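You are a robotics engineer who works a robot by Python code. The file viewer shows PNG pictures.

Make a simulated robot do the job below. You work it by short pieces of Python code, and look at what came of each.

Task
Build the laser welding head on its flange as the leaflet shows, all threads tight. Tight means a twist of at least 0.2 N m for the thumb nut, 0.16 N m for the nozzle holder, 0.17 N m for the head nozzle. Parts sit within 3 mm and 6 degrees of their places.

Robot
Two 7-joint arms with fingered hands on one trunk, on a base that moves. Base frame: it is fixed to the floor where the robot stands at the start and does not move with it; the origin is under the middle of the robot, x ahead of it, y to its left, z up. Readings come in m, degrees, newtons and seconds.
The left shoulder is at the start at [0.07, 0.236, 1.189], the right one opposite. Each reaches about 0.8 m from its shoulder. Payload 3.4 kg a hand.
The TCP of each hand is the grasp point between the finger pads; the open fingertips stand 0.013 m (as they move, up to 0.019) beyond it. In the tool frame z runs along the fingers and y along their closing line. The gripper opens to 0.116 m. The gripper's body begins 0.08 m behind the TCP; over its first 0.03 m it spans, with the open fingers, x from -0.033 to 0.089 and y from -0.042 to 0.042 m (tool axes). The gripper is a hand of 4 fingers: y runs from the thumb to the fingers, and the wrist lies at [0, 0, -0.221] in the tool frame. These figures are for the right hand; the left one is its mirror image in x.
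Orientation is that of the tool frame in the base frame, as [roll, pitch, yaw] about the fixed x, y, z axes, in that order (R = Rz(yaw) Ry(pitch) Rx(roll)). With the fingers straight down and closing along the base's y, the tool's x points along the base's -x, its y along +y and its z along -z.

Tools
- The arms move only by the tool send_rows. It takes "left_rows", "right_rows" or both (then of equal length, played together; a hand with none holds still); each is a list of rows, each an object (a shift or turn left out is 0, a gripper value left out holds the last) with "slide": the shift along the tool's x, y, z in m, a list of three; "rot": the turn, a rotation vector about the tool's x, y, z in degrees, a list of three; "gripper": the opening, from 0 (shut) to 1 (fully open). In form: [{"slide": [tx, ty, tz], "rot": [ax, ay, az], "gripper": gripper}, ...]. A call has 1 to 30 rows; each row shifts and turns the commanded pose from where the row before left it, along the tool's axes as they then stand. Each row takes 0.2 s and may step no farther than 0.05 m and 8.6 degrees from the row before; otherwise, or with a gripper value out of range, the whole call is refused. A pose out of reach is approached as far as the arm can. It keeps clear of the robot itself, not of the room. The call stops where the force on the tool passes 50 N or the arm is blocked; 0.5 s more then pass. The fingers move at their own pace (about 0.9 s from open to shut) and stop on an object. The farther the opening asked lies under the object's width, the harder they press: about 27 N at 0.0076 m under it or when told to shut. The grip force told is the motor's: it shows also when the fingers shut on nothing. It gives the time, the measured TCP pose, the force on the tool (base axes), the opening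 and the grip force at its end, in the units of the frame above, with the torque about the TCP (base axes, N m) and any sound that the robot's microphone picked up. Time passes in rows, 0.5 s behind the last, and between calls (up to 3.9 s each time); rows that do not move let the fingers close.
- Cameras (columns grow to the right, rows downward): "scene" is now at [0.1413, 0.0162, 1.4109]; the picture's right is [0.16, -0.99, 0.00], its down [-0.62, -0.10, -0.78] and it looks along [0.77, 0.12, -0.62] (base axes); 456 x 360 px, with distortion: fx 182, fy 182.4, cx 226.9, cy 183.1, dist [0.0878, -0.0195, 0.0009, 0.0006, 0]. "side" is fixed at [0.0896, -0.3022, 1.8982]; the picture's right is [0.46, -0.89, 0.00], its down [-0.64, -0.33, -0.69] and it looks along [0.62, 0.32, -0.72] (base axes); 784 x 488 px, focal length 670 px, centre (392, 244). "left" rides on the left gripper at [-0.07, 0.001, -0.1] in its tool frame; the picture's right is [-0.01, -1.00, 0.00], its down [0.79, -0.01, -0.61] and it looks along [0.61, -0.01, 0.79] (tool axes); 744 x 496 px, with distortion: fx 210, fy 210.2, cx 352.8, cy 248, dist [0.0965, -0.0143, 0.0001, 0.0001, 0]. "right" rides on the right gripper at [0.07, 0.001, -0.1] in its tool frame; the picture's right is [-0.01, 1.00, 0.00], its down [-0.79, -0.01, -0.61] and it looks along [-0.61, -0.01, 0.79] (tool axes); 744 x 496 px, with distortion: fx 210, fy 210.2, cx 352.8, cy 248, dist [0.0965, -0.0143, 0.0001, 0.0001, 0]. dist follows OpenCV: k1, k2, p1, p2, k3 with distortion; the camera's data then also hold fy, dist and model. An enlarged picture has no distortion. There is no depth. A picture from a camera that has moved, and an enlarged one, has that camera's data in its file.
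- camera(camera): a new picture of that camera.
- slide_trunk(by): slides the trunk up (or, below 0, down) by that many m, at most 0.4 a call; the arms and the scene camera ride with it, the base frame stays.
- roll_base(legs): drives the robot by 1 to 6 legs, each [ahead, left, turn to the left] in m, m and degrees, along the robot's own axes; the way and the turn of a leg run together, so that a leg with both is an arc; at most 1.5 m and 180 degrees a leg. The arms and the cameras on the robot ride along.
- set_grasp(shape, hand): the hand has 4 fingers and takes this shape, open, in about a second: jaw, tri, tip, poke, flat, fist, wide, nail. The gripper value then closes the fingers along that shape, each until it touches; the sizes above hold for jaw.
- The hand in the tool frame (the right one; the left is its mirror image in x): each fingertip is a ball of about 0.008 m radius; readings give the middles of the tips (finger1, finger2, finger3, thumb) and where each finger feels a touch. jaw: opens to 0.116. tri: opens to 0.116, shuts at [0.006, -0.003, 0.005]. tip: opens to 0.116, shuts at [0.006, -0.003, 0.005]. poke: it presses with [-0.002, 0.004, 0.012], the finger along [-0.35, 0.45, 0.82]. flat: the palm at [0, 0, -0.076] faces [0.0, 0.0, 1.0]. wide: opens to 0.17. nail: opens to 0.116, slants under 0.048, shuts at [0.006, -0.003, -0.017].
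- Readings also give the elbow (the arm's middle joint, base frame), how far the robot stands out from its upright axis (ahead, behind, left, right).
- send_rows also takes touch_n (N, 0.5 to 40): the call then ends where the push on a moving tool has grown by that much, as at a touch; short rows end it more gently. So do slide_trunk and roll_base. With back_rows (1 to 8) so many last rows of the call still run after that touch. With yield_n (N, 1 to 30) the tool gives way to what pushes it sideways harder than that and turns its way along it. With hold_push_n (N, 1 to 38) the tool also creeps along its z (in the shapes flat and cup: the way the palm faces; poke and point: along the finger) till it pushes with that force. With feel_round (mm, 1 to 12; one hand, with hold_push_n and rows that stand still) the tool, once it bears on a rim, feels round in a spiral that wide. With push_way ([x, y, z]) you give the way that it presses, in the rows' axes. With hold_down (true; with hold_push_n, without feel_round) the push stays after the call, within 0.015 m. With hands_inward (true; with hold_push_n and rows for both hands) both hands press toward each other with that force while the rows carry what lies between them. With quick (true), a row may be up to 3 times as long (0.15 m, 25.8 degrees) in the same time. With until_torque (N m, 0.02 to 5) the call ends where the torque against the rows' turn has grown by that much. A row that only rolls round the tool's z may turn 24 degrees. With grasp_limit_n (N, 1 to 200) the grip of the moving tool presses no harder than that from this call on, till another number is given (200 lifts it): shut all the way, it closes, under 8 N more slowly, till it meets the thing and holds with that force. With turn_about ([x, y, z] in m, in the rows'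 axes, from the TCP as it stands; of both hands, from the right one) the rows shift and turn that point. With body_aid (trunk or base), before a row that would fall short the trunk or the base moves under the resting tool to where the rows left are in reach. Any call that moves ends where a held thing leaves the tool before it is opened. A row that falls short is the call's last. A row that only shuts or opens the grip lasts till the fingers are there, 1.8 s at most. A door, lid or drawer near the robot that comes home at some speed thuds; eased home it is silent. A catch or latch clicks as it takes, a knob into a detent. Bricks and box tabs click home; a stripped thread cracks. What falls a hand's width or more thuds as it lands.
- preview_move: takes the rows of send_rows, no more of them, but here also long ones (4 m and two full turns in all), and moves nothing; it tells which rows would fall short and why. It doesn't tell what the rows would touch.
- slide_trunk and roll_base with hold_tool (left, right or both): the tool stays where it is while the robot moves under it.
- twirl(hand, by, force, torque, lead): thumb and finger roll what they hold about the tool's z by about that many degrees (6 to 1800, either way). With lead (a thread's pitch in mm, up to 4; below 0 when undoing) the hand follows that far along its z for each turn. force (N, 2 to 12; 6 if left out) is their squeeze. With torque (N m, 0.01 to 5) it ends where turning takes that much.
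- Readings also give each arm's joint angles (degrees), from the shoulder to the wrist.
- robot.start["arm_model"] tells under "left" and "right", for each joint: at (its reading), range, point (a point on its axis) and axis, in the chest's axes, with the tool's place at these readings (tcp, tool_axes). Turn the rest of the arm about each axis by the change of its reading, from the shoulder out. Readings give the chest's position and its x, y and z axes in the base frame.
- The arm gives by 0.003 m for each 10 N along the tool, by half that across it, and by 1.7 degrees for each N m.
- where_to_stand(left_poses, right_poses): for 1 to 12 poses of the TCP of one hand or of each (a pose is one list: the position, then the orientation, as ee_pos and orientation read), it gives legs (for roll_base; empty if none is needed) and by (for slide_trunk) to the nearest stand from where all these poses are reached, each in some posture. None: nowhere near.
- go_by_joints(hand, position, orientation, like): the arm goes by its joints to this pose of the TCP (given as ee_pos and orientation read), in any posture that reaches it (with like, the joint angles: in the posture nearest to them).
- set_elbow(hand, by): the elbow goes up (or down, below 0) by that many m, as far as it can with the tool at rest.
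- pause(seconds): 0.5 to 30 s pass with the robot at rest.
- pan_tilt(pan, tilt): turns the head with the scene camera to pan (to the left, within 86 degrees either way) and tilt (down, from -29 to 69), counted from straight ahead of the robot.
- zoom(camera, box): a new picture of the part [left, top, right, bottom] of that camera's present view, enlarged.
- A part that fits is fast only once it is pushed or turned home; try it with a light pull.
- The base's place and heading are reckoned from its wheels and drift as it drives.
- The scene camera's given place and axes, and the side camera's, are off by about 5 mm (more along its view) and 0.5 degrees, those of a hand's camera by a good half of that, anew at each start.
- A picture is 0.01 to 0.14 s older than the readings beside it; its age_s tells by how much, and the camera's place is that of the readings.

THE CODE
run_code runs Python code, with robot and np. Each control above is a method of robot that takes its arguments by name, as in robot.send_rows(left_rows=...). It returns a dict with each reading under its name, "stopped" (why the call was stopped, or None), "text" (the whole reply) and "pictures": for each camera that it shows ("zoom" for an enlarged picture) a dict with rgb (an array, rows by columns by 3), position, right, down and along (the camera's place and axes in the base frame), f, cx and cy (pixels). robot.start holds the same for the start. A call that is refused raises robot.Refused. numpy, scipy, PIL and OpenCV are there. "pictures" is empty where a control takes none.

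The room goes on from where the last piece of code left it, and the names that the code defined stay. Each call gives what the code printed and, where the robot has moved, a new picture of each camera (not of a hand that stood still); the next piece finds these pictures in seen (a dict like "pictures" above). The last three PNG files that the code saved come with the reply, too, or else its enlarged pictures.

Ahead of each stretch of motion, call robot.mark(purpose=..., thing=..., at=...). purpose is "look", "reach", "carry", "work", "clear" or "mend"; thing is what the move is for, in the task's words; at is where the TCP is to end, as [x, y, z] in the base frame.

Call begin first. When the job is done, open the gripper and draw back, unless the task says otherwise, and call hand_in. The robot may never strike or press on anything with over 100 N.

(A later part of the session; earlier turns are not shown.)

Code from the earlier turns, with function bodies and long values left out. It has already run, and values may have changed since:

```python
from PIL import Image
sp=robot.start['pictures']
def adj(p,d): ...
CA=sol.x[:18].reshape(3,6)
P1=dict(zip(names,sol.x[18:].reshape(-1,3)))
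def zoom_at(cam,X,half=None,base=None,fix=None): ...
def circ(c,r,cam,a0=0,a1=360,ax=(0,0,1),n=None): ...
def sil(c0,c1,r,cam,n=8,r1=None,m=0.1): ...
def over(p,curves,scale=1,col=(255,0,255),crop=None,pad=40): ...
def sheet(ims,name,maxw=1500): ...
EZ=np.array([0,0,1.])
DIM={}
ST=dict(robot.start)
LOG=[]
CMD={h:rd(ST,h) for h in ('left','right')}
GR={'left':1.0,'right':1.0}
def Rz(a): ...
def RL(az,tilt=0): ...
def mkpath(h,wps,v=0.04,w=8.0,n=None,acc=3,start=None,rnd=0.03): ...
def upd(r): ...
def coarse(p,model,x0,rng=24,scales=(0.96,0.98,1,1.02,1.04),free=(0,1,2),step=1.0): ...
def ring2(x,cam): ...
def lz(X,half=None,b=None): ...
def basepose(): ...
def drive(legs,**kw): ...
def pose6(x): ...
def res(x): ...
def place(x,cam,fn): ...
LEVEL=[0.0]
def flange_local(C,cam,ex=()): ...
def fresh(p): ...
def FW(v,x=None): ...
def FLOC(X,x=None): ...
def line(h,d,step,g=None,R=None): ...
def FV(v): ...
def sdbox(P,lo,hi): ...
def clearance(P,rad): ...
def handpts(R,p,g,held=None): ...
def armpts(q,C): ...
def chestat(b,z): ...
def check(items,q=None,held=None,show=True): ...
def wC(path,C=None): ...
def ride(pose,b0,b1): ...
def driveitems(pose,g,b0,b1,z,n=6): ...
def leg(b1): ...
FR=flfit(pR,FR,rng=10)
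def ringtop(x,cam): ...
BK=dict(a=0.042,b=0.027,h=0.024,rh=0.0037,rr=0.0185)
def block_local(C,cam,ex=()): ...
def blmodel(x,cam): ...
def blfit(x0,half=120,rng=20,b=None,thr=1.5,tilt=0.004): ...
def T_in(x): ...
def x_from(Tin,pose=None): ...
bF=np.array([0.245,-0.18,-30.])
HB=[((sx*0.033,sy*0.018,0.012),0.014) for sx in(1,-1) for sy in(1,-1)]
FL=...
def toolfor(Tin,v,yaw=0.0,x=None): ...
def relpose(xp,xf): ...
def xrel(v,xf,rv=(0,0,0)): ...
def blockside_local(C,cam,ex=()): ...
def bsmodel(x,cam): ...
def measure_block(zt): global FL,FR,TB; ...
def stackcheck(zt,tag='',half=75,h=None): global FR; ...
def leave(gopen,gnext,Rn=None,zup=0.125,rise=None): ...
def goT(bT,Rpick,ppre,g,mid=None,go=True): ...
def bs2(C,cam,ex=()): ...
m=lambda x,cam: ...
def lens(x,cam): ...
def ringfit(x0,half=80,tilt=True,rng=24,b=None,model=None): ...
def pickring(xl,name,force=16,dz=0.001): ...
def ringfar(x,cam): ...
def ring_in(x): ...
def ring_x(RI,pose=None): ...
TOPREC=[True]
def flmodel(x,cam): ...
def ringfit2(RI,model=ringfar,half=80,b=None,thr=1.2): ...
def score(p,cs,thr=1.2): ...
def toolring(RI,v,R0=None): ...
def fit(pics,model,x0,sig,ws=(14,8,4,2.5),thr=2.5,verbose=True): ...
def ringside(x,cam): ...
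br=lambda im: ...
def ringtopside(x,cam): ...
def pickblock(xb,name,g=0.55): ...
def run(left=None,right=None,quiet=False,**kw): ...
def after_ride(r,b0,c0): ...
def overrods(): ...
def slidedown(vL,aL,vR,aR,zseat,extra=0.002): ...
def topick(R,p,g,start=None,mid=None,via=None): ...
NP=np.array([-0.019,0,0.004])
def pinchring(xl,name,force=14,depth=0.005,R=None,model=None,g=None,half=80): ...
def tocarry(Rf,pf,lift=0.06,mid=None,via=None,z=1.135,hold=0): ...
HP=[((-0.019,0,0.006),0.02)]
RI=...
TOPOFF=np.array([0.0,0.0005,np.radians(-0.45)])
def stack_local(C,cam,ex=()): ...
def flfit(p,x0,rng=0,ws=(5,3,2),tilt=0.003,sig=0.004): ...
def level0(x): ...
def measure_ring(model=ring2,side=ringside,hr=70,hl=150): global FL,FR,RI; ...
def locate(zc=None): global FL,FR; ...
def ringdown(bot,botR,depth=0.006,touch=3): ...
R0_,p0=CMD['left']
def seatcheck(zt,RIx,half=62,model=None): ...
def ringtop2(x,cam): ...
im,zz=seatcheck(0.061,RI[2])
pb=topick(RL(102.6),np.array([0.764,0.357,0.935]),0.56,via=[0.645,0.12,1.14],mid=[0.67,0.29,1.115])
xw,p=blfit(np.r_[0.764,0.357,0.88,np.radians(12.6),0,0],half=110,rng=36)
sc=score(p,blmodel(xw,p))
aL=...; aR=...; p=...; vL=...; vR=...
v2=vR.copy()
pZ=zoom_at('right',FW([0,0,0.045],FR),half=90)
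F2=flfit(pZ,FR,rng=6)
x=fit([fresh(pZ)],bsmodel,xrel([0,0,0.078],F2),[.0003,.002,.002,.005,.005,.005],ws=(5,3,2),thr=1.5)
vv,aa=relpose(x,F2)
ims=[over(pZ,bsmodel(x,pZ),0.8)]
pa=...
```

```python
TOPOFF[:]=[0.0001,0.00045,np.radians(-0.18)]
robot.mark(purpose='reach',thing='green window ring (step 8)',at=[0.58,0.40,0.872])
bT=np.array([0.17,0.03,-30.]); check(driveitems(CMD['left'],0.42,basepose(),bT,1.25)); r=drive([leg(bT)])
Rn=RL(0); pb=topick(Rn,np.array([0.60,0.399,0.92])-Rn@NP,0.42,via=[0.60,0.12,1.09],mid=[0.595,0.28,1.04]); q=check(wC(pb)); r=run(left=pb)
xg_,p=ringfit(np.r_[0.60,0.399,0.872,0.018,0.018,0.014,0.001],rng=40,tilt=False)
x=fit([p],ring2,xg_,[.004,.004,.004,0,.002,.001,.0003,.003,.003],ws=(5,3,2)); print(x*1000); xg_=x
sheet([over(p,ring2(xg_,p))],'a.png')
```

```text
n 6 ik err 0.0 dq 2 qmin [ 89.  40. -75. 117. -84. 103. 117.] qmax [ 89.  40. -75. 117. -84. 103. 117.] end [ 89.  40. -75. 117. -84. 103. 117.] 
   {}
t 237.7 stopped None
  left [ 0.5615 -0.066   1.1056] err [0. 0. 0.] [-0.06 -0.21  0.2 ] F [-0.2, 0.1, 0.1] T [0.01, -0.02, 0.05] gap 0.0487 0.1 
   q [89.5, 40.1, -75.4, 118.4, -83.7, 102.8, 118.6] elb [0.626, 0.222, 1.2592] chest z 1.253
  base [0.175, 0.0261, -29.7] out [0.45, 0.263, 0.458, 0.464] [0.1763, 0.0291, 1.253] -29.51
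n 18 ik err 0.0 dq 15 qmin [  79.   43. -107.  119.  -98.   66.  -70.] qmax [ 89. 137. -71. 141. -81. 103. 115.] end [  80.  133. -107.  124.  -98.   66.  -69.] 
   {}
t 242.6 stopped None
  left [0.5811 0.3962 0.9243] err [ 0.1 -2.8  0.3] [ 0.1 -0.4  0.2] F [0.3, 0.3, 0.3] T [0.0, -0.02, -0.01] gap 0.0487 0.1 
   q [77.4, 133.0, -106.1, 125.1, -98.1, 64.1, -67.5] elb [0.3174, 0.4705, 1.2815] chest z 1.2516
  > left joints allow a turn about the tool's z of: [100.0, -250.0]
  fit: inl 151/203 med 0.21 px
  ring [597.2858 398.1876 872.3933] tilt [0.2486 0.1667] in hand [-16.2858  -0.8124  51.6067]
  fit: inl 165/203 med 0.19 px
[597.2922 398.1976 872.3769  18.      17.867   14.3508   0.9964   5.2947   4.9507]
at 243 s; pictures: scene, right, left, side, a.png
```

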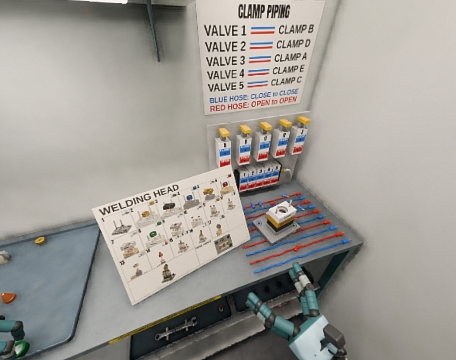

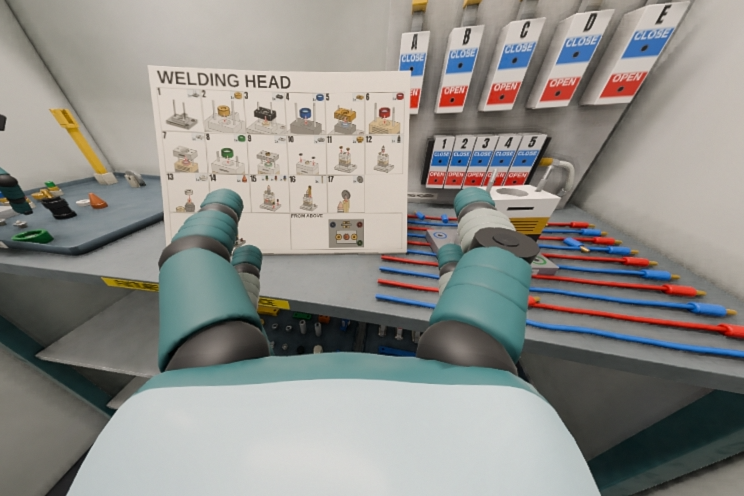

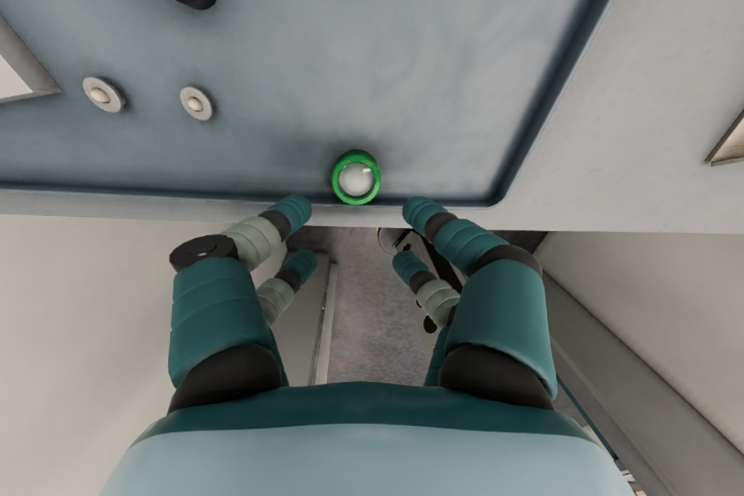

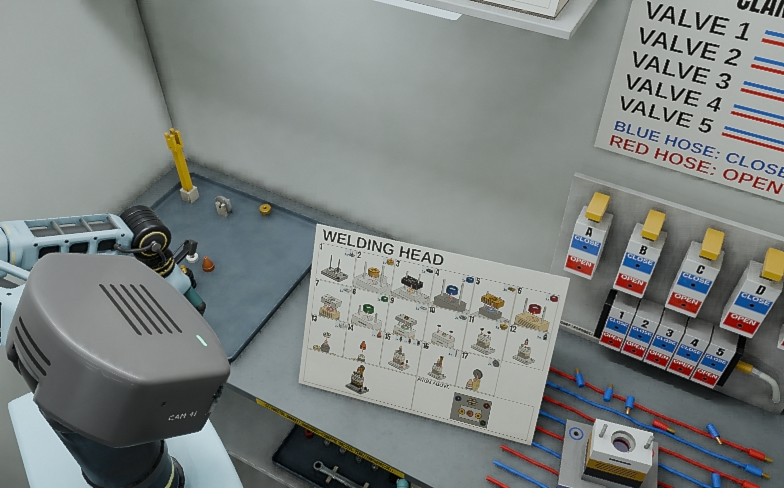

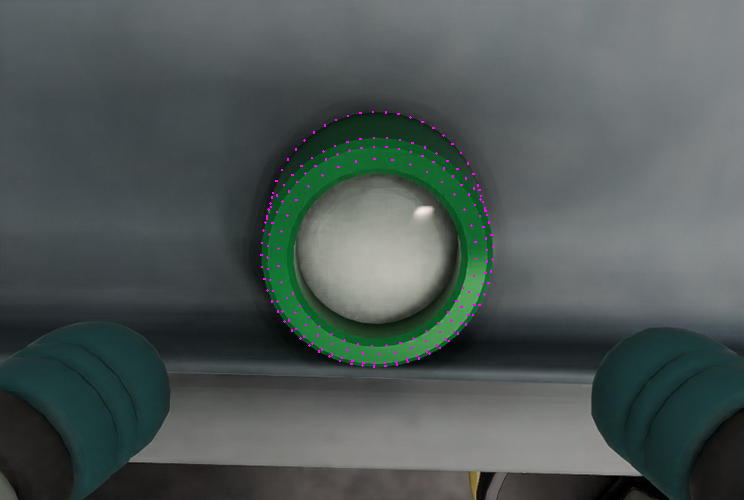

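```python
def waitgrip(force,tmax=4):
    t=0
    while ST['left_gripper_force']<0.8*force and t<tmax:
        r=robot.pause(seconds=0.5); upd(r); t+=0.5
    print('  grip',ST['left_gripper_force'],'waited',t,ST['left_fingertips'],LOG[-1].get('left_touch'))
def pinchring(xl,name,force=14,depth=0.005,R=None,model=None,g=None,half=80,nst=8):
    R=CMD['left'][0] if R is None else R; tg=xl[:3]-EZ*depth-R@NP; g=GR['left'] if g is None else g
    robot.mark(purpose='reach',thing=name,at=[float(a) for a in tg])
    r=run(left=mkpath('left',[(R,tg+EZ*0.022,g),(R,tg)],v=0.012,rnd=0.012),quiet=True); print('  F',r['left_force'],r.get('left_touch'))
    x,p=ringfit(xl,tilt=False,rng=16,model=model,half=half); tg2=x[:3]-EZ*depth-R@NP
    if np.linalg.norm(tg2-tg)>0.004 or np.linalg.norm(r['left_force'])>3: print('OFF',tg2-tg); return x,p,False
    r=run(left=[(R,tg2,g-0.04),(R,tg2,0.0)]+[(R,tg2,0.0)]*nst,grasp_limit_n=force); waitgrip(force)
    x,p=ringfit(x,rng=12,model=model,half=half); return x,p,True
xg_[3:7]=[0.018,0.018,0.013,0.001]; xg_,p=ringfit(xg_,rng=6,tilt=False)
xg2_,p,ok=pinchring(xg_,'green window ring (step 8)'); ims=[over(p,ring2(xg2_,p),0.7)]
if ok and score(p,ring2(xg2_,p))>0.6:
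    RI=ring_in(xg2_)
    robot.mark(purpose='carry',thing='green window ring (step 8)',at=[0.672,-0.40,0.98])
    Rc_=RL(45.5); pc=tocarry(Rc_,np.array([0.674,-0.384,1.055])-Rc_@RI[1],lift=0.06,mid=[0.595,0.28,1.03],via=[0.60,0.12,1.06])
    q=check(wC(pc),held=HP); q=check(driveitems(pc[-1][:2],0.3,basepose(),bF,1.25),q,held=HP)
    r=run(left=pc); print(r.get('left_touch'))
    if not r['stopped']:
        r=drive([leg(bF)]); pR,pL,b=locate()
        y,p=ringfit2(RI,model=ring2,b=b); RI=ring_in(y); ims=[over(pL,flmodel(FL,pL)),over(p,ring2(y,p),0.7)]
sheet(ims,'a.png')
```

```text
fit: inl 198/203 med 0.16 px
  ring [597.2976 398.1926 872.3592] tilt [0.3651 0.3301] in hand [-16.2976  -0.8074  51.6408]
  F [0.8, -0.1, -0.1] None
  fit: inl 195/203 med 0.20 px
  ring [598.612  397.5097 871.7772] tilt [0.3599 0.2987] in hand [-20.3145  -0.6828  -0.4181]
t 247.3 stopped None
  left [0.5778 0.395  0.8711] err [-1.8 -2.5  0.3] [ 0.1 -0.4  0.2] F [1.3, -0.4, -0.3] T [0.01, 0.02, -0.03] gap 0.021 14.0 
   q [77.6, 127.2, -115.8, 120.6, -103.2, 55.4, -64.4] elb [0.3417, 0.4769, 1.2683] chest z 1.2512
  > left joints allow a turn about the tool's z of: [110.0, -250.0]
  grip 14.0 waited 0 [[-0.0189, 0.023, 0.0042], [0.0189, 0.0048, 0.0021], [0.019, -0.0047, 0.0019], [-0.0193, -0.0224, 0.0042]] [[-0.0194, 0.0181, 0.0038], None, None, [-0.0177, -0.0167, 0.0045]]
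  fit: inl 185/203 med 0.20 px
  ring [598.8469 398.4472 873.1226] tilt [0.6336 1.4682] in hand [-19.2349   0.9375  -2.3453]
n 21 ik err 0.0 dq 12 qmin [  77.   17. -114.   86. -101.   57.  -67.] qmax [ 88. 133. -77. 141. -85.  97.  55.] end [ 88.  17. -83.  86. -93.  96.  55.] 
   {'hand-bench': (0.003, 0)}
n 6 ik err 0.0 dq 1 qmin [ 88.  18. -83.  87. -92.  96.  55.] qmax [ 88.  18. -83.  87. -92.  96.  55.] end [ 88.  18. -83.  87. -92.  96.  55.] 
   {'hand-stack': (0.023, 5)}
t 252.2 stopped None
  left [ 0.5921 -0.1935  1.0528] err [-0.2 -3.4  0.1] [ 0.15 -0.28  0.1 ] F [1.0, -0.2, 0.4] T [0.01, -0.02, 0.03] gap 0.0207 13.7 
   q [87.0, 16.5, -82.8, 87.1, -93.5, 96.4, 55.6] elb [0.61, 0.1106, 1.2418] chest z 1.2539
  > left joints allow a turn about the tool's z of: [220.0, -120.0]
[[-0.019, 0.0185, 0.0037], None, None, [-0.0191, -0.0175, 0.0037]]
t 254.8 stopped None
  left [ 0.6657 -0.3939  1.0512] err [0. 0. 0.] [ 0.01 -0.28  0.03] F [0.6, 0.0, 0.6] T [0.06, -0.01, 0.05] gap 0.0207 14.2 
   q [86.9, 16.7, -82.8, 87.3, -93.7, 96.1, 55.5] elb [0.6823, -0.0889, 1.2443] chest z 1.2547
  base [0.252, -0.1701, -29.3] out [0.537, 0.263, 0.35, 0.465] [0.2483, -0.1746, 1.2547] -29.27
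  flange [ 686.1838 -384.6736  890.8248] [10.7934  0.048  -0.0074] top [0.3683 0.4713] sc 0.84
  flange [ 684.495  -388.5443  890.3527] [10.5585 -0.1929  0.3071] top [0.3555 0.4518] sc 0.54
  ring score 0.78 tilt [-0.1288  1.3137] in hand [-19.5769   0.5862  -2.0211]
at 255 s; pictures: scene, right, left, side, a.png
```

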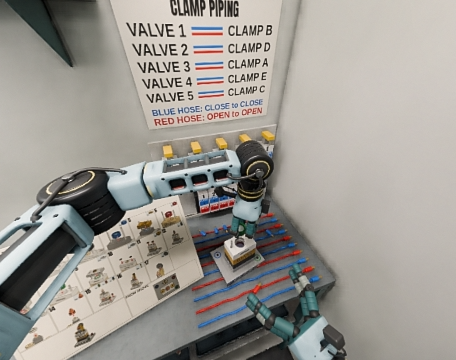

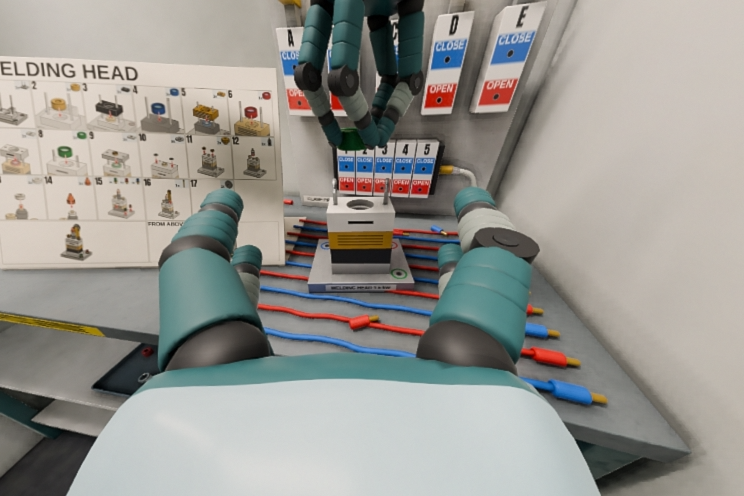

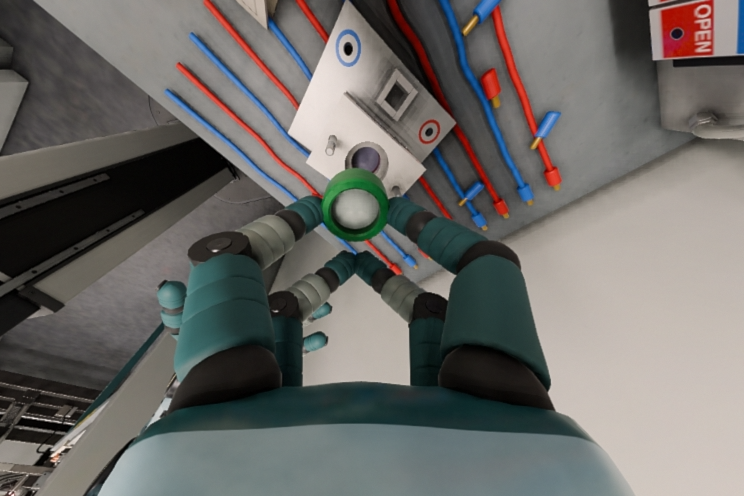

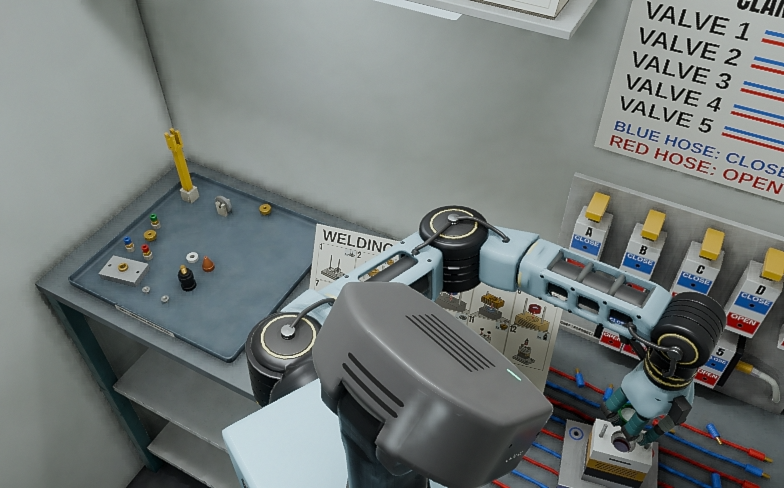

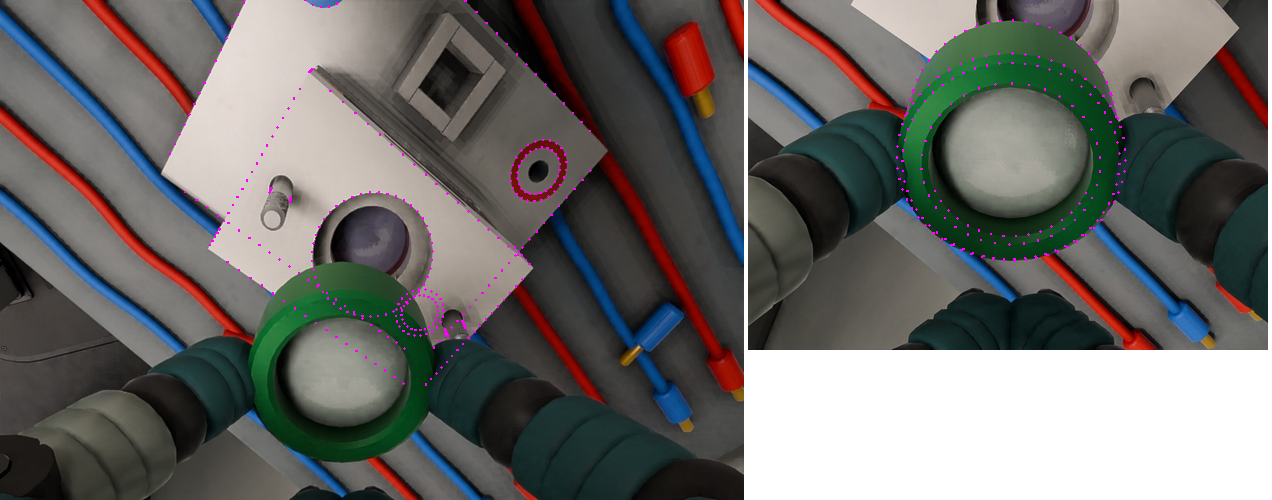

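```python
zt=LEVEL[0]+0.018+0.006; o=FL[6:8]
w=[toolring(RI,[o[0],o[1],0.138]),toolring(RI,[o[0],o[1],zt])]
r=run(left=mkpath('left',w,v=0.010,w=2,rnd=0.008,acc=2),touch_n=4,quiet=True)
bot,botR,ax,a2,ims=measure_ring()
if np.linalg.norm(bot[:2])<0.0025 and abs(bot[1]-botR[1])<0.0006:
    bb=bot.copy();bb[:2]*=0.8;b2=botR.copy();b2[:2]*=0.8
    r,ins=ringdown(bb,b2); bot,botR,ax,a2,ims=measure_ring()
sheet(ims,'a.png')
```

```text
flange [ 685.251  -390.521   890.9744] [10.5205  0.0862  0.2417] top [0.207  0.5002] sc 0.54
  ring score 0.75 tilt [0.3229 0.1047] in hand [-19.6055   0.3878  -2.1076]
left cam: ring top [  0.0231   2.3832 101.4536] bottom [-0.0067  2.3423 83.4536] tilt [0.0949 0.1302]
  flange [ 686.2891 -384.4634  890.8573] [10.7427  0.0415  0.0616] top [0.2386 0.4554] sc 0.52
  fit: inl 61/117 med 0.64 px
right cam: ring top [ -0.1352   1.8701 101.358 ] bottom [-0.088   2.1758 83.3607] tilt [-0.1503 -0.9734]
t 261.9 stopped stopped in row 11 (left hand): the force on the tool changed by as much as was asked; the commanded pose now lies on the row's line, as far along as the tool got
  left [ 0.6719 -0.4017  0.9815] err [-0.5  2.1 -0.5] [-0.29 -0.31  0.04] F [0.0, -0.4, -1.0] T [-0.02, 0.02, 0.01] gap 0.0208 14.3 
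   q [81.0, 14.5, -87.5, 82.0, -98.5, 89.7, 52.8] elb [0.6761, -0.0974, 1.2141] chest z 1.2546
  > left joints allow a turn about the tool's z of: [220.0, -120.0]
  > stopped in row 11 (left hand): the force on the tool changed by as much as was asked; the commanded pose now lies on the row's line, as far along as the tool got
inserted about 2.7 mm
  flange [ 685.1722 -389.852   891.7302] [10.6113  0.0539  0.1932] top [0.466  0.4517] sc 0.54
  ring score 0.76 tilt [0.5299 0.1121] in hand [-19.5672   0.3168  -2.0548]
left cam: ring top [-0.1489 -0.18   92.4971] bottom [-0.2583 -0.2009 74.4974] tilt [0.3482 0.0665]
  flange [ 686.4109 -384.4666  890.7619] [10.7475  0.0333  0.1054] top [0.1397 0.4598] sc 0.46
  fit: inl 43/117 med 0.77 px
right cam: ring top [-0.1857 -0.3308 92.6976] bottom [-0.2764 -0.279  74.6979] tilt [ 0.2887 -0.1648]
at 262 s; pictures: scene, left, side, a.png
```

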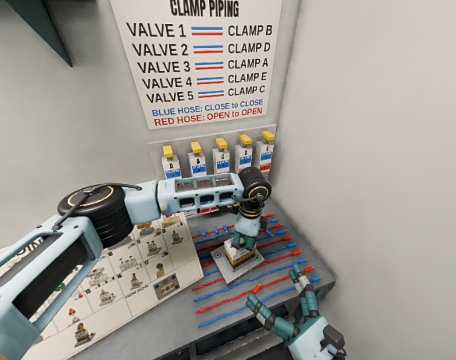

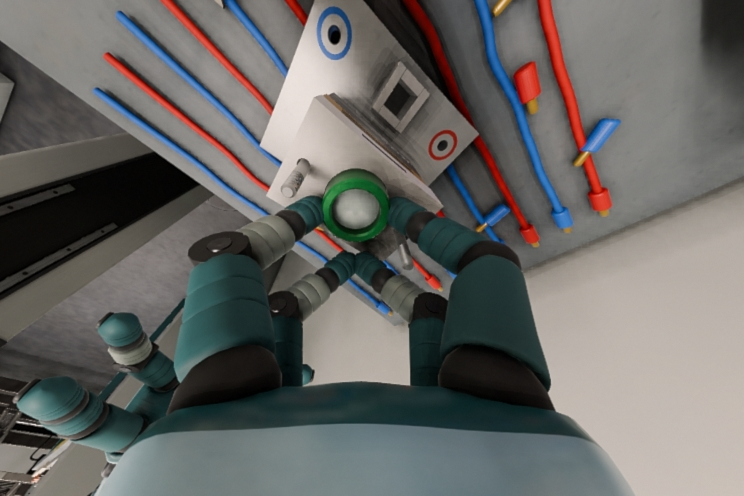

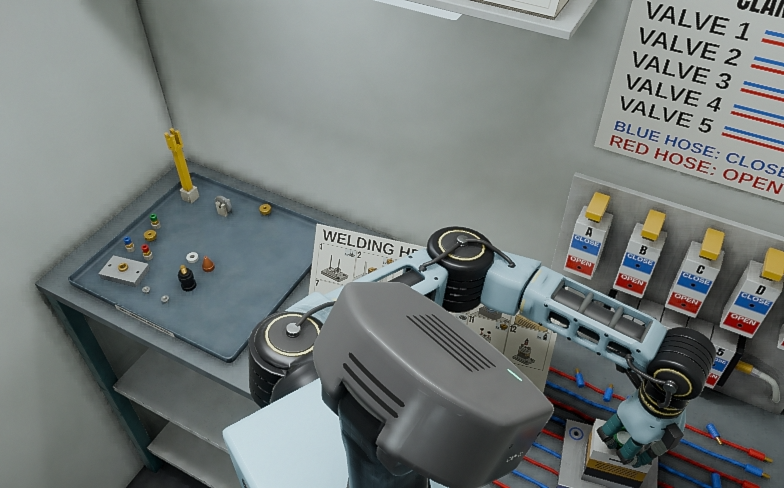

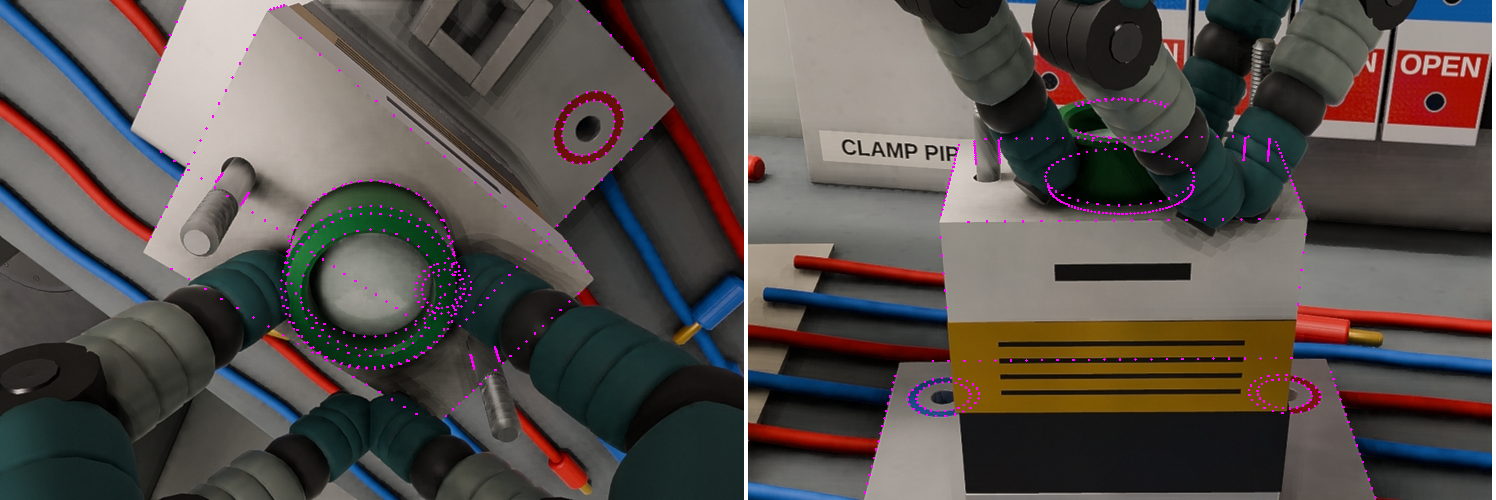

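```python
robot.mark(purpose='clear',thing='green window ring (step 8)',at=[0.635,-0.28,1.105])
R0_,p0=CMD['left']
pa=leave(0.39,0.56,RL(80),zup=0.115); pa=[pa[0],(R0_,p0+EZ*0.001,0.39)]+pa[1:]; r=run(left=pa,quiet=True)
im,zz=seatcheck(0.087,RI[2])
pD=zoom_at('side',np.array([0.68,0.61,0.865]),base=adj(sp['side'],CA[2]),fix=CA[2])
BK.update(h=0.016,rr=0)
xc=coarse(fresh(pD),blmodel,np.r_[0.657,0.625,0.869,np.radians(11.2),0,0,0.016,0.00345,0,0.042,0.027],rng=10,scales=(1,),free=(0,1))
xc=fit([pD],blmodel,xc,[.002,.002,0,.03,0,0,.002,0,0,0,0],ws=(5,3,2)); print(xc*1000)
def cyl(x,cam):
    c=x[:3];R,ri=x[3:5]; return [circ(c,R,cam,90,270),circ(c,ri,cam,0,340,n=18)]+sil(c-EZ*0.001,c-EZ*0.011,R,cam)
Rc_,tc_=pose6(xc); cur=blmodel(xc,pD)
for k in ('fitr','fitb'):
    x=fit([pD],cyl,np.r_[P1[k][:2],0.8876,0.0065,0.003],[.002,.002,0,.001,.001],ws=(6,4,2)); print(k,x*1000,Rc_.T@(x[:3]-tc_)*1000); cur+=cyl(x,pD)
print('wash1',Rc_.T@(DIM['wash1'][:3]-tc_)*1000)
sheet([im,over(pD,cur)],'a.png')
```

```text
flange [ 686.6834 -383.5589  890.3716] [10.6992  0.0656  0.0459] top [0.1836 0.4691] sc 0.53
  fit: inl 127/154 med 0.21 px
seat [ 0.2145  0.6305 86.5721] [ 0.1648 -0.0998]
  fit: inl 145/159 med 0.18 px
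[655.5706 622.9813 869.     181.8203   0.       0.      15.8479   3.45     0.      42.      27.    ]
  fit: inl 64/64 med 0.10 px
fitr [712.4627 611.057  887.6      6.7623   2.8594] [ 53.7982 -22.015   18.6   ]
  fit: inl 64/64 med 0.19 px
fitb [713.3813 661.0937 887.6      6.7947   2.8246] [63.7493 27.0308 18.6   ]
wash1 [-29.5818 -67.5421  -9.3318]
at 266 s; pictures: scene, left, side, a.png
```

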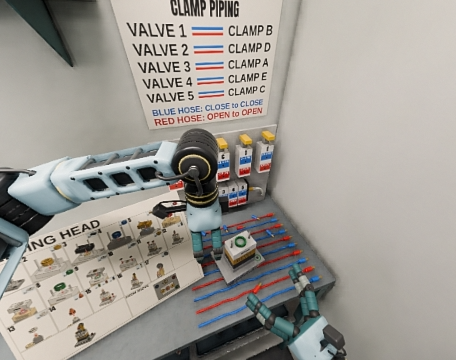

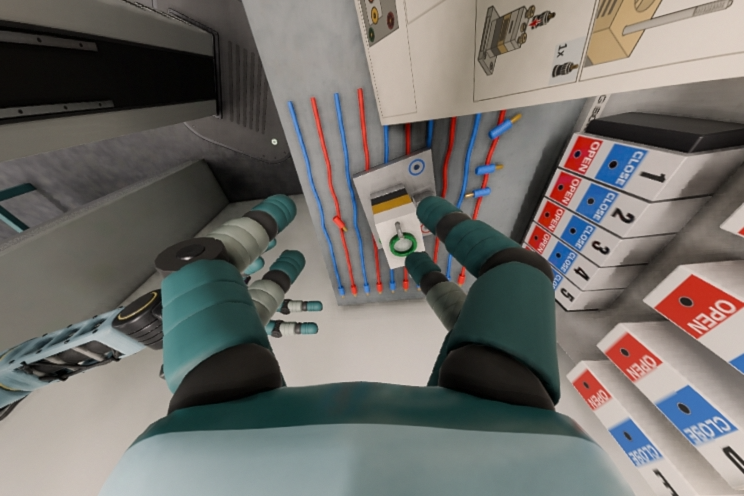

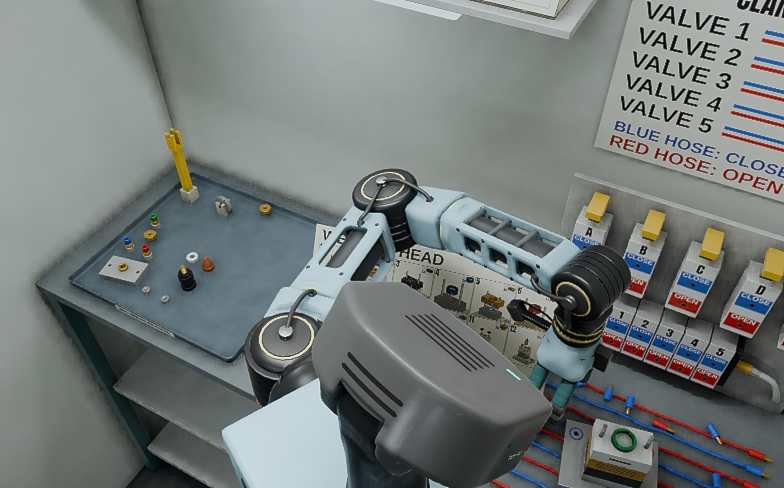

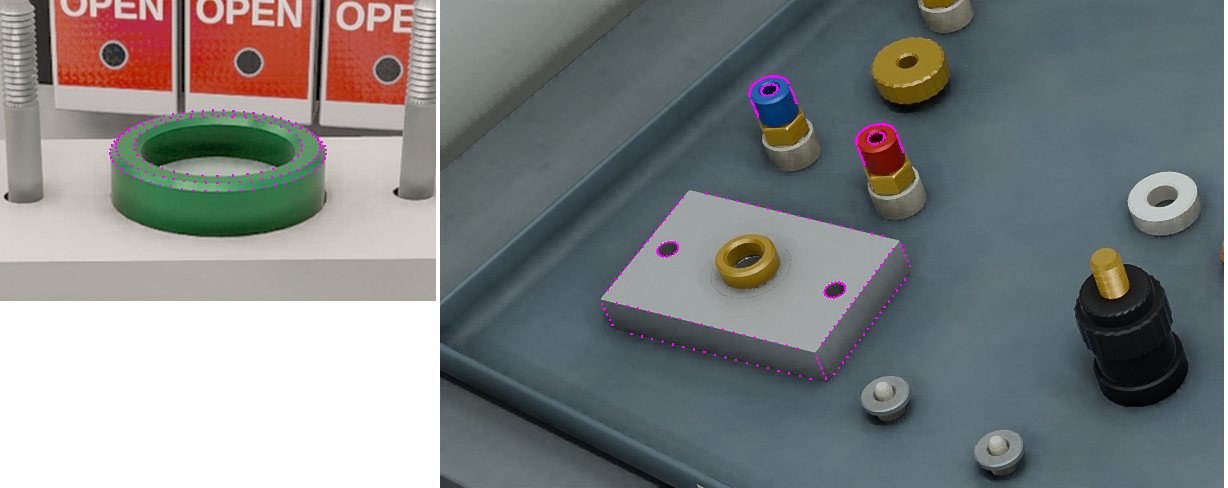

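```python
robot.mark(purpose='reach',thing='cover plate (step 9)',at=[0.662,0.624,0.868])
Rk=RL(10.6)
for bT in (np.array([0.23,0.17,-30.]),np.array([0.21,0.20,-30.])):
    st=ride(CMD['left'],basepose(),bT); q=check(driveitems(CMD['left'],0.56,basepose(),bT,1.25),show=False)
    pb=topick(Rk,np.array([0.662,0.62,0.925]),0.79,start=st,via=[0.635,0.22,1.11],mid=[0.65,0.42,1.05]); q=check(wC(pb,chestat(bT,1.25)),q)
```

```text
n 19 ik err 0.0 dq 13 qmin [  82.   39. -107.  106.  -92.   69.  -75.] qmax [ 89. 136. -68. 142. -77. 104.  96.] end [  85.  131. -107.  106.  -92.   69.  -75.] 
   {'hand-leaflet': (0.04, 4)}
n 19 ik err 0.0 dq 12 qmin [  80.   39. -105.  108.  -92.   67.  -69.] qmax [ 89. 131. -70. 138. -80. 104.  95.] end [  81.  126. -105.  108.  -92.   67.  -69.] 
   {'hand-leaflet': (0.041, 4)}
at 266 s; pictures: none, as the robot has not moved
```

```python
BK.update(h=0.016,rr=0)
r=drive([leg(bT)])
pb=topick(Rk,np.array([0.662,0.62,0.925]),0.79,via=[0.63,0.22,1.115],mid=[0.65,0.42,1.05]); r=run(left=pb)
xk,p=blfit(np.r_[0.659,0.62,0.871,np.radians(10.5),0,0],half=120,rng=40); print(score(p,blmodel(xk,p)))
def bossmodel(x,cam):
    c=x[:3];R,ri,ch=x[3:6]; return [circ(c,R-ch,cam,0,350,n=36),circ(c-EZ*ch,R,cam,0,350,n=36),circ(c,ri+ch,cam,0,345,n=24)]
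xbo=fit([p],bossmodel,np.r_[xk[:3]+EZ*0.006,0.009,0.005,0.001],[0,0,.002,.001,.001,.0005],ws=(8,5,3,2)); print((xbo[2]-xk[2])*1000,xbo[3:]*1000)
sheet([over(p,blmodel(xk,p)+bossmodel(xbo,p))],'a.png')
```

```text
t 268.5 stopped None
  left [0.5949 0.1016 1.1052] err [0. 0. 0.] [-0.17 -0.37  0.06] F [0.6, 0.6, -0.5] T [0.01, 0.02, 0.01] gap 0.0639 0.1 
   q [89.2, 38.4, -75.7, 117.0, -84.7, 102.5, 98.5] elb [0.6619, 0.3899, 1.2594] chest z 1.2548
  base [0.2081, 0.2086, -30.0] out [0.461, 0.263, 0.451, 0.463] [0.2108, 0.2097, 1.2548] -30.08
t 273.5 stopped None
  left [0.6612 0.6174 0.9241] err [-0.8 -2.6 -0.9] [-0.28 -0.15  0.3 ] F [0.2, 0.3, 0.3] T [0.0, 0.01, 0.01] gap 0.0917 0.1 
   q [76.6, 126.2, -103.8, 110.3, -90.8, 63.8, -65.8] elb [0.3863, 0.6506, 1.2763] chest z 1.2506
  > left joints allow a turn about the tool's z of: [100.0, -230.0]
  fit: inl 119/136 med 0.26 px
  block [656.8945 623.02   872.8014] [10.3167  0.0469  0.3558] in hand [ 4.4628  3.9076 52.1986]
0.8382352941176471
  fit: inl 71/96 med 0.52 px
8.77051190520639 [9.6326 3.684  2.9335]
at 273 s; pictures: scene, right, left, side, a.png
```

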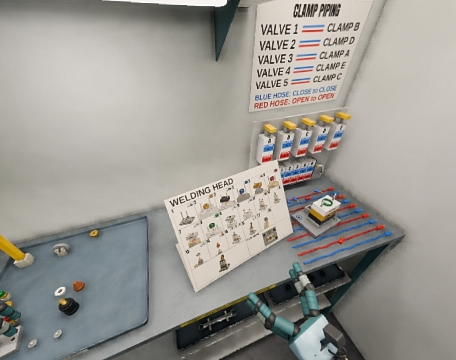

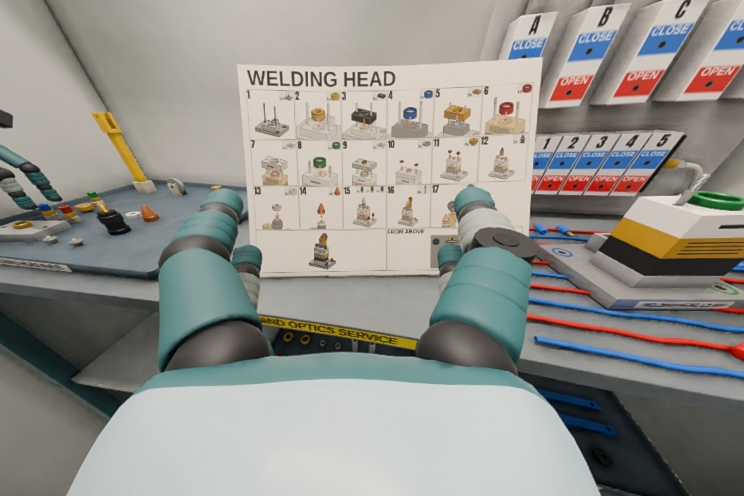

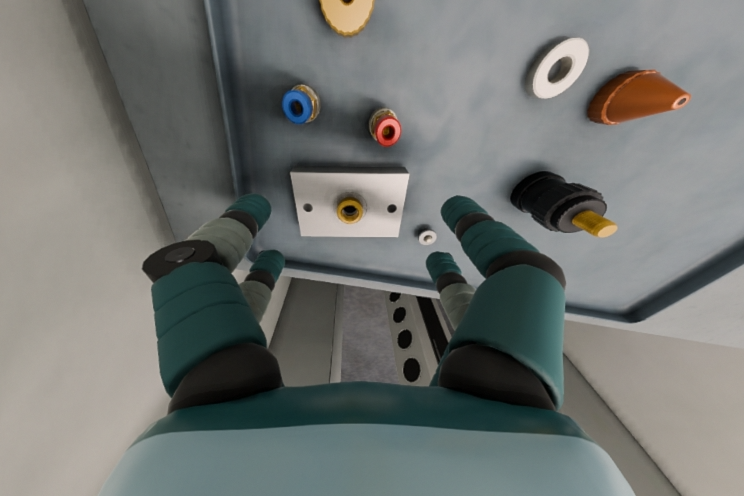

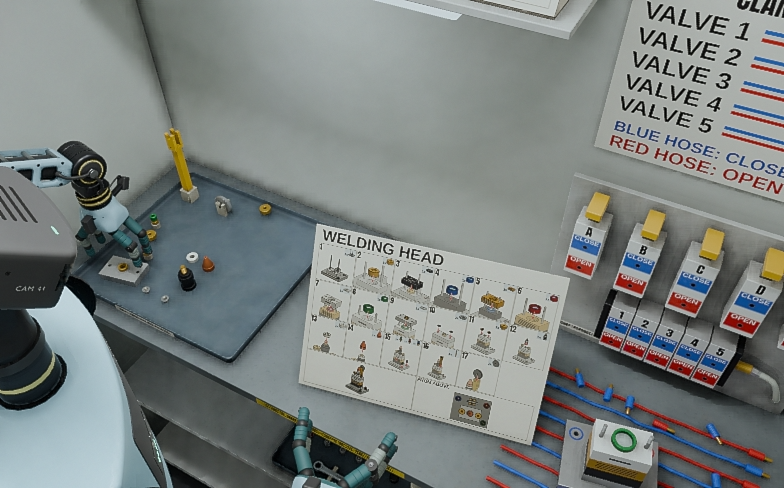

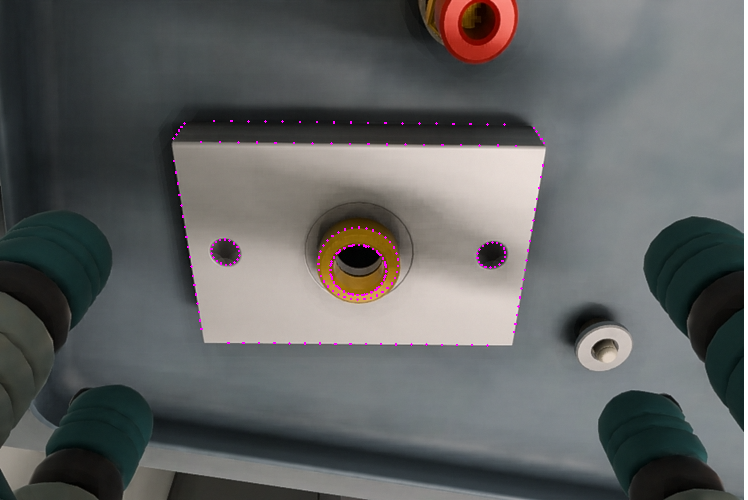

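```python
x=fit([fresh(p)],blmodel,np.r_[xk,0.016,0.004,0,0.042,0.027],[.004,.004,.004,.03,.004,.004,.002,.001,0,0,0],ws=(6,4,2.5,2),thr=1.5); print(x*1000,np.degrees(x[3:6])); xk=x[:6]; BK.update(h=round(x[6],4),rh=x[7])
pz=lz(xk[:3],half=62)
def bossmodel(x,cam):
    c=x[:3];R,ri,ch,h=x[3:7]; return [circ(c,R-ch,cam,0,350,n=36),circ(c-EZ*ch,R,cam,0,350,n=36),circ(c,ri+ch,cam,0,345,n=24),circ(c-EZ*h,R,cam,-70,70)]
xbo=fit([pz],bossmodel,np.r_[xk[:3]+EZ*0.007,0.010,0.0055,0.001,0.007],[0.0003,0.0003,.002,.001,.001,.0005,.002],ws=(8,5,3,2)); print((xbo[:3]-xk[:3])*1000,xbo[3:]*1000)
pw=lz(np.array([0.64,0.551,0.862]),half=62)
sheet([over(pz,bossmodel(xbo,pz),1.5,crop=True,pad=80),over(p,blmodel(xk,p),1,crop=True),Image.fromarray(pw['rgb']).crop((220,120,520,380))],'a.png')
```

```text
fit: inl 124/136 med 0.11 px
[656.9361 623.0047 872.8323 180.3593   1.5719   6.874   15.5477   3.6749   0.      42.      27.    ] [10.3338  0.0901  0.3938]
  fit: inl 119/119 med 0.18 px
[ 0.0019 -0.0155  7.0638] [9.9884 6.026  0.0073 6.1059]
at 273 s; pictures: a.png
```

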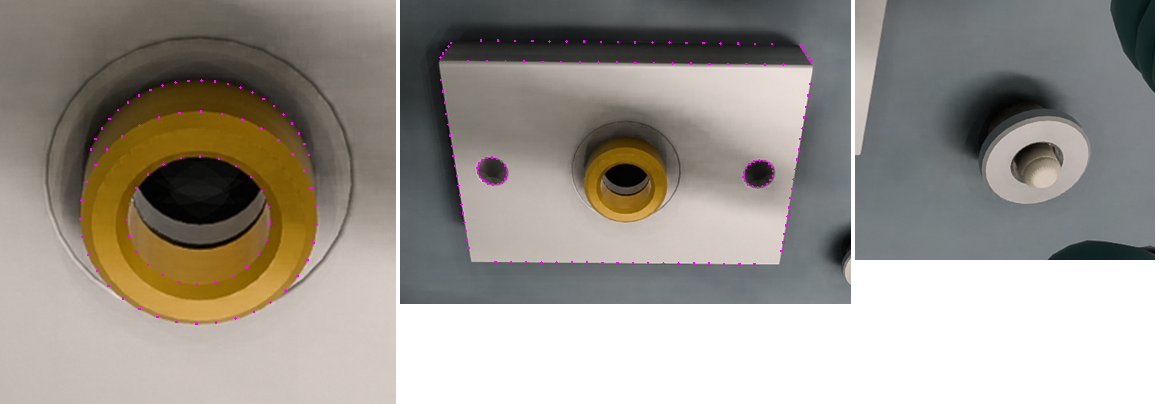

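```python
BK.update(h=0.016,rh=0.00365)
def covertg(x): return RL(np.degrees(x[3])),x[:3]-EZ*0.001+Rz(np.degrees(x[3]))@np.array([0.003,0,0])
R,tg=covertg(xk); robot.mark(purpose='reach',thing='cover plate (step 9)',at=[float(a) for a in tg])
r=run(left=mkpath('left',[(R,tg+EZ*0.028,0.785),(R,tg)],v=0.012,rnd=0.015)); print(r.get('left_touch'))
xk2,p=blfit(xk,rng=14,half=130); R,tg2=covertg(xk2); ims=[over(p,blmodel(xk2,p),0.7)]
if np.linalg.norm(tg2-tg)<0.004 and np.linalg.norm(r['left_force'])<3:
    r=run(left=[(R,tg2,0.76),(R,tg2,0.0),(R,tg2,0.0)],grasp_limit_n=27); print(r['left_fingertips'],r.get('left_touch'))
    xk3,p=blfit(xk2,rng=8,half=130); TB=T_in(xk3); ims=[over(p,blmodel(xk3,p),0.7)]
    HC=[((sx*0.018,sy*0.033,0.008),0.012) for sx in(1,-1) for sy in(1,-1)]
    pc=tocarry(RL(10.6),[0.672,-0.382,1.06],lift=0.07,mid=[0.645,0.42,1.05],via=[0.63,0.22,1.115]); q=check(wC(pc),held=HC); q=check(driveitems(pc[-1][:2],0.72,basepose(),bF,1.25),q,held=HC)
sheet(ims,'a.png')
```

```text
t 275.4 stopped None
  left [0.6601 0.621  0.8703] err [ 0.2 -2.5 -1.5] [-0.36 -0.27 -0.03] F [0.3, 0.2, -0.6] T [0.0, -0.01, -0.02] gap 0.0917 0.0 
   q [78.9, 120.7, -114.9, 104.7, -93.0, 54.9, -66.0] elb [0.4111, 0.6563, 1.265] chest z 1.2557
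  > left joints allow a turn about the tool's z of: [100.0, -240.0]
None
  fit: inl 123/136 med 0.28 px
  block [656.9946 622.8897 872.1428] [10.7102  0.0798  0.5327] in hand [ 2.9631 -0.1236 -0.3105]
t 276.6 stopped None
  left [0.6604 0.6207 0.8698] err [ 0.5 -2.7 -1.3] [-0.36 -0.27  0.09] F [1.0, 1.4, 0.1] T [0.06, 0.0, 0.01] gap 0.0782 26.3 
   q [78.9, 120.5, -115.1, 104.5, -93.0, 54.7, -65.4] elb [0.4111, 0.6511, 1.269] chest z 1.2557
  > left joints allow a turn about the tool's z of: [100.0, -240.0]
[[-0.0186, 0.0486, 0.0049], [0.0181, 0.0463, 0.0052], [0.018, -0.0462, 0.0045], [-0.0188, -0.0457, 0.0045]] [[-0.0189, 0.0429, 0.0058], [0.0193, 0.0431, 0.0057], [0.0186, -0.0409, 0.0047], [-0.0194, -0.0408, 0.0048]]
  fit: inl 103/136 med 0.20 px
  block [656.717  623.6897 872.5226] [11.0164  0.1065  0.5313] in hand [ 3.124   0.8377 -1.3798]
n 22 ik err 0.0 dq 9 qmin [  77.   21. -113.   90.  -93.   57.  -66.] qmax [ 89. 128. -73. 139. -80. 103.  21.] end [ 87.  21. -83.  90. -92.  96.  19.] 
   {'hand-bench': (0.009, 0)}
n 6 ik err 0.0 dq 1 qmin [ 88.  21. -82.  90. -92.  97.  19.] qmax [ 88.  21. -82.  90. -92.  97.  19.] end [ 88.  21. -82.  90. -92.  97.  19.] 
   {'hand-stack': (0.036, 5)}
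at 277 s; pictures: scene, left, side, a.png
```

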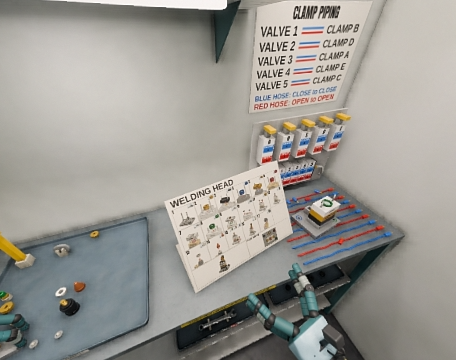

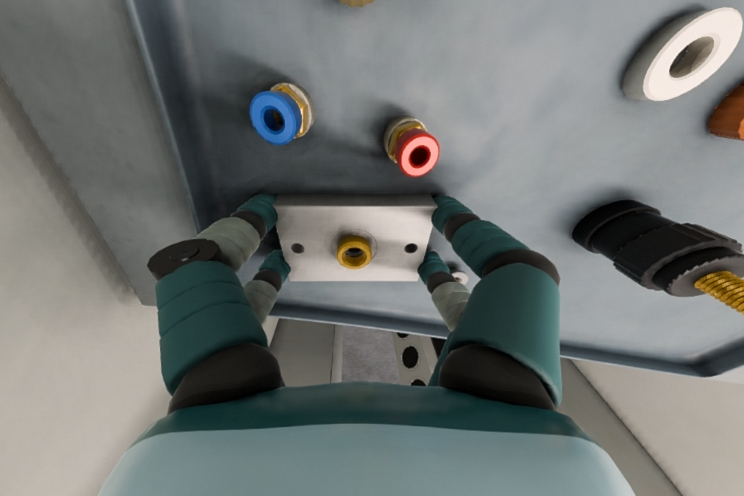

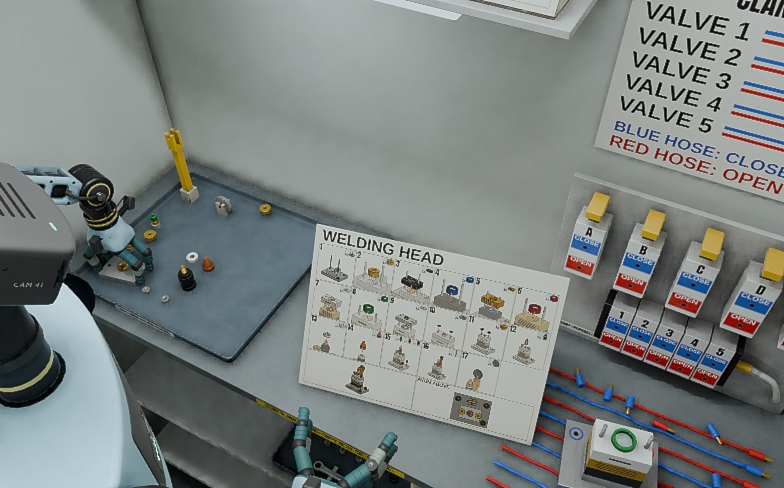

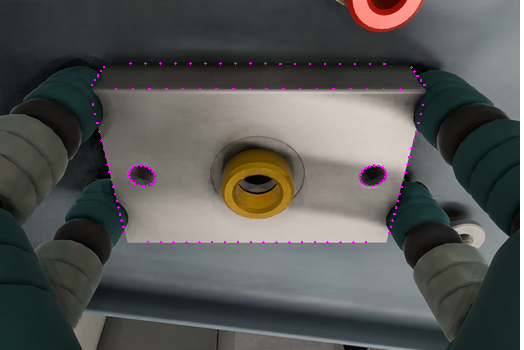

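```python
robot.mark(purpose='carry',thing='cover plate (step 9)',at=[0.687,-0.388,0.983])
r=run(left=pc,quiet=True); print(r.get('left_touch'))
r=drive([leg(bF)]); TOPREC[0]=False
pR,pL,b=locate(); xb4,p=blfit(x_from(TB),b=b,rng=10,half=130); TB=T_in(xb4); im0=over(pL,flmodel(FL,pL))
vL,aL,vR,aR,ims=overrods()
pS=zoom_at('scene',FW([0,0,0.08]),half=45)
sheet([im0,ims[0],ims[1],Image.fromarray(pS['rgb'])],'a.png')
```

```text
[[-0.0193, 0.043, 0.0057], [0.0192, 0.0432, 0.0049], [0.019, -0.0417, 0.0048], [-0.0198, -0.0411, 0.0047]]
t 285.6 stopped None
  left [ 0.6701 -0.3903  1.0605] err [0. 0. 0.] [-0.22 -0.45  0.07] F [0.1, -0.6, -2.0] T [0.0, 0.02, -0.01] gap 0.0776 27.2 
   q [84.7, 20.6, -78.5, 90.9, -95.5, 99.5, 20.2] elb [0.6886, -0.0895, 1.2336] chest z 1.2544
  base [0.242, -0.1808, -29.7] out [0.549, 0.263, 0.372, 0.464] [0.2466, -0.1858, 1.2544] -30.03
  flange [ 686.2123 -385.3097  891.1705] [10.9725  0.0837 -0.0584] top [0.3155 0.4514] sc 0.83
  flange [ 681.8686 -388.6288  890.8286] [10.6006  0.1479  0.5845] top [0.3335 0.4916] sc 0.71
  fit: inl 108/136 med 0.30 px
  block [ 667.317  -389.9035 1061.7442] [11.097   0.0494  0.4806] in hand [ 2.6605  0.9076 -1.2442]
  flange [ 681.0795 -388.1565  890.6664] [10.6324  0.108   0.5143] top [0.4108 0.3683] sc 0.52
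  fit: inl 101/136 med 0.53 px
  block [ 682.9947 -388.8282 1022.6803] [10.6517  0.0938  0.4268] in hand [ 2.9362  0.8432 -1.1028]
left cam: block in flange [  0.5734  -0.7646 132.0261] [-0.0144 -0.0875  0.0193]
  flange [ 686.2088 -385.3621  891.3284] [10.9895  0.0805 -0.1074] top [0.203  0.4675] sc 0.73
  fit: inl 108/130 med 0.26 px
right cam: block in flange [  1.0598  -0.6993 131.8081] [ 0.0625 -0.4185 -0.0809]
at 287 s; pictures: scene, right, left, side, a.png
```

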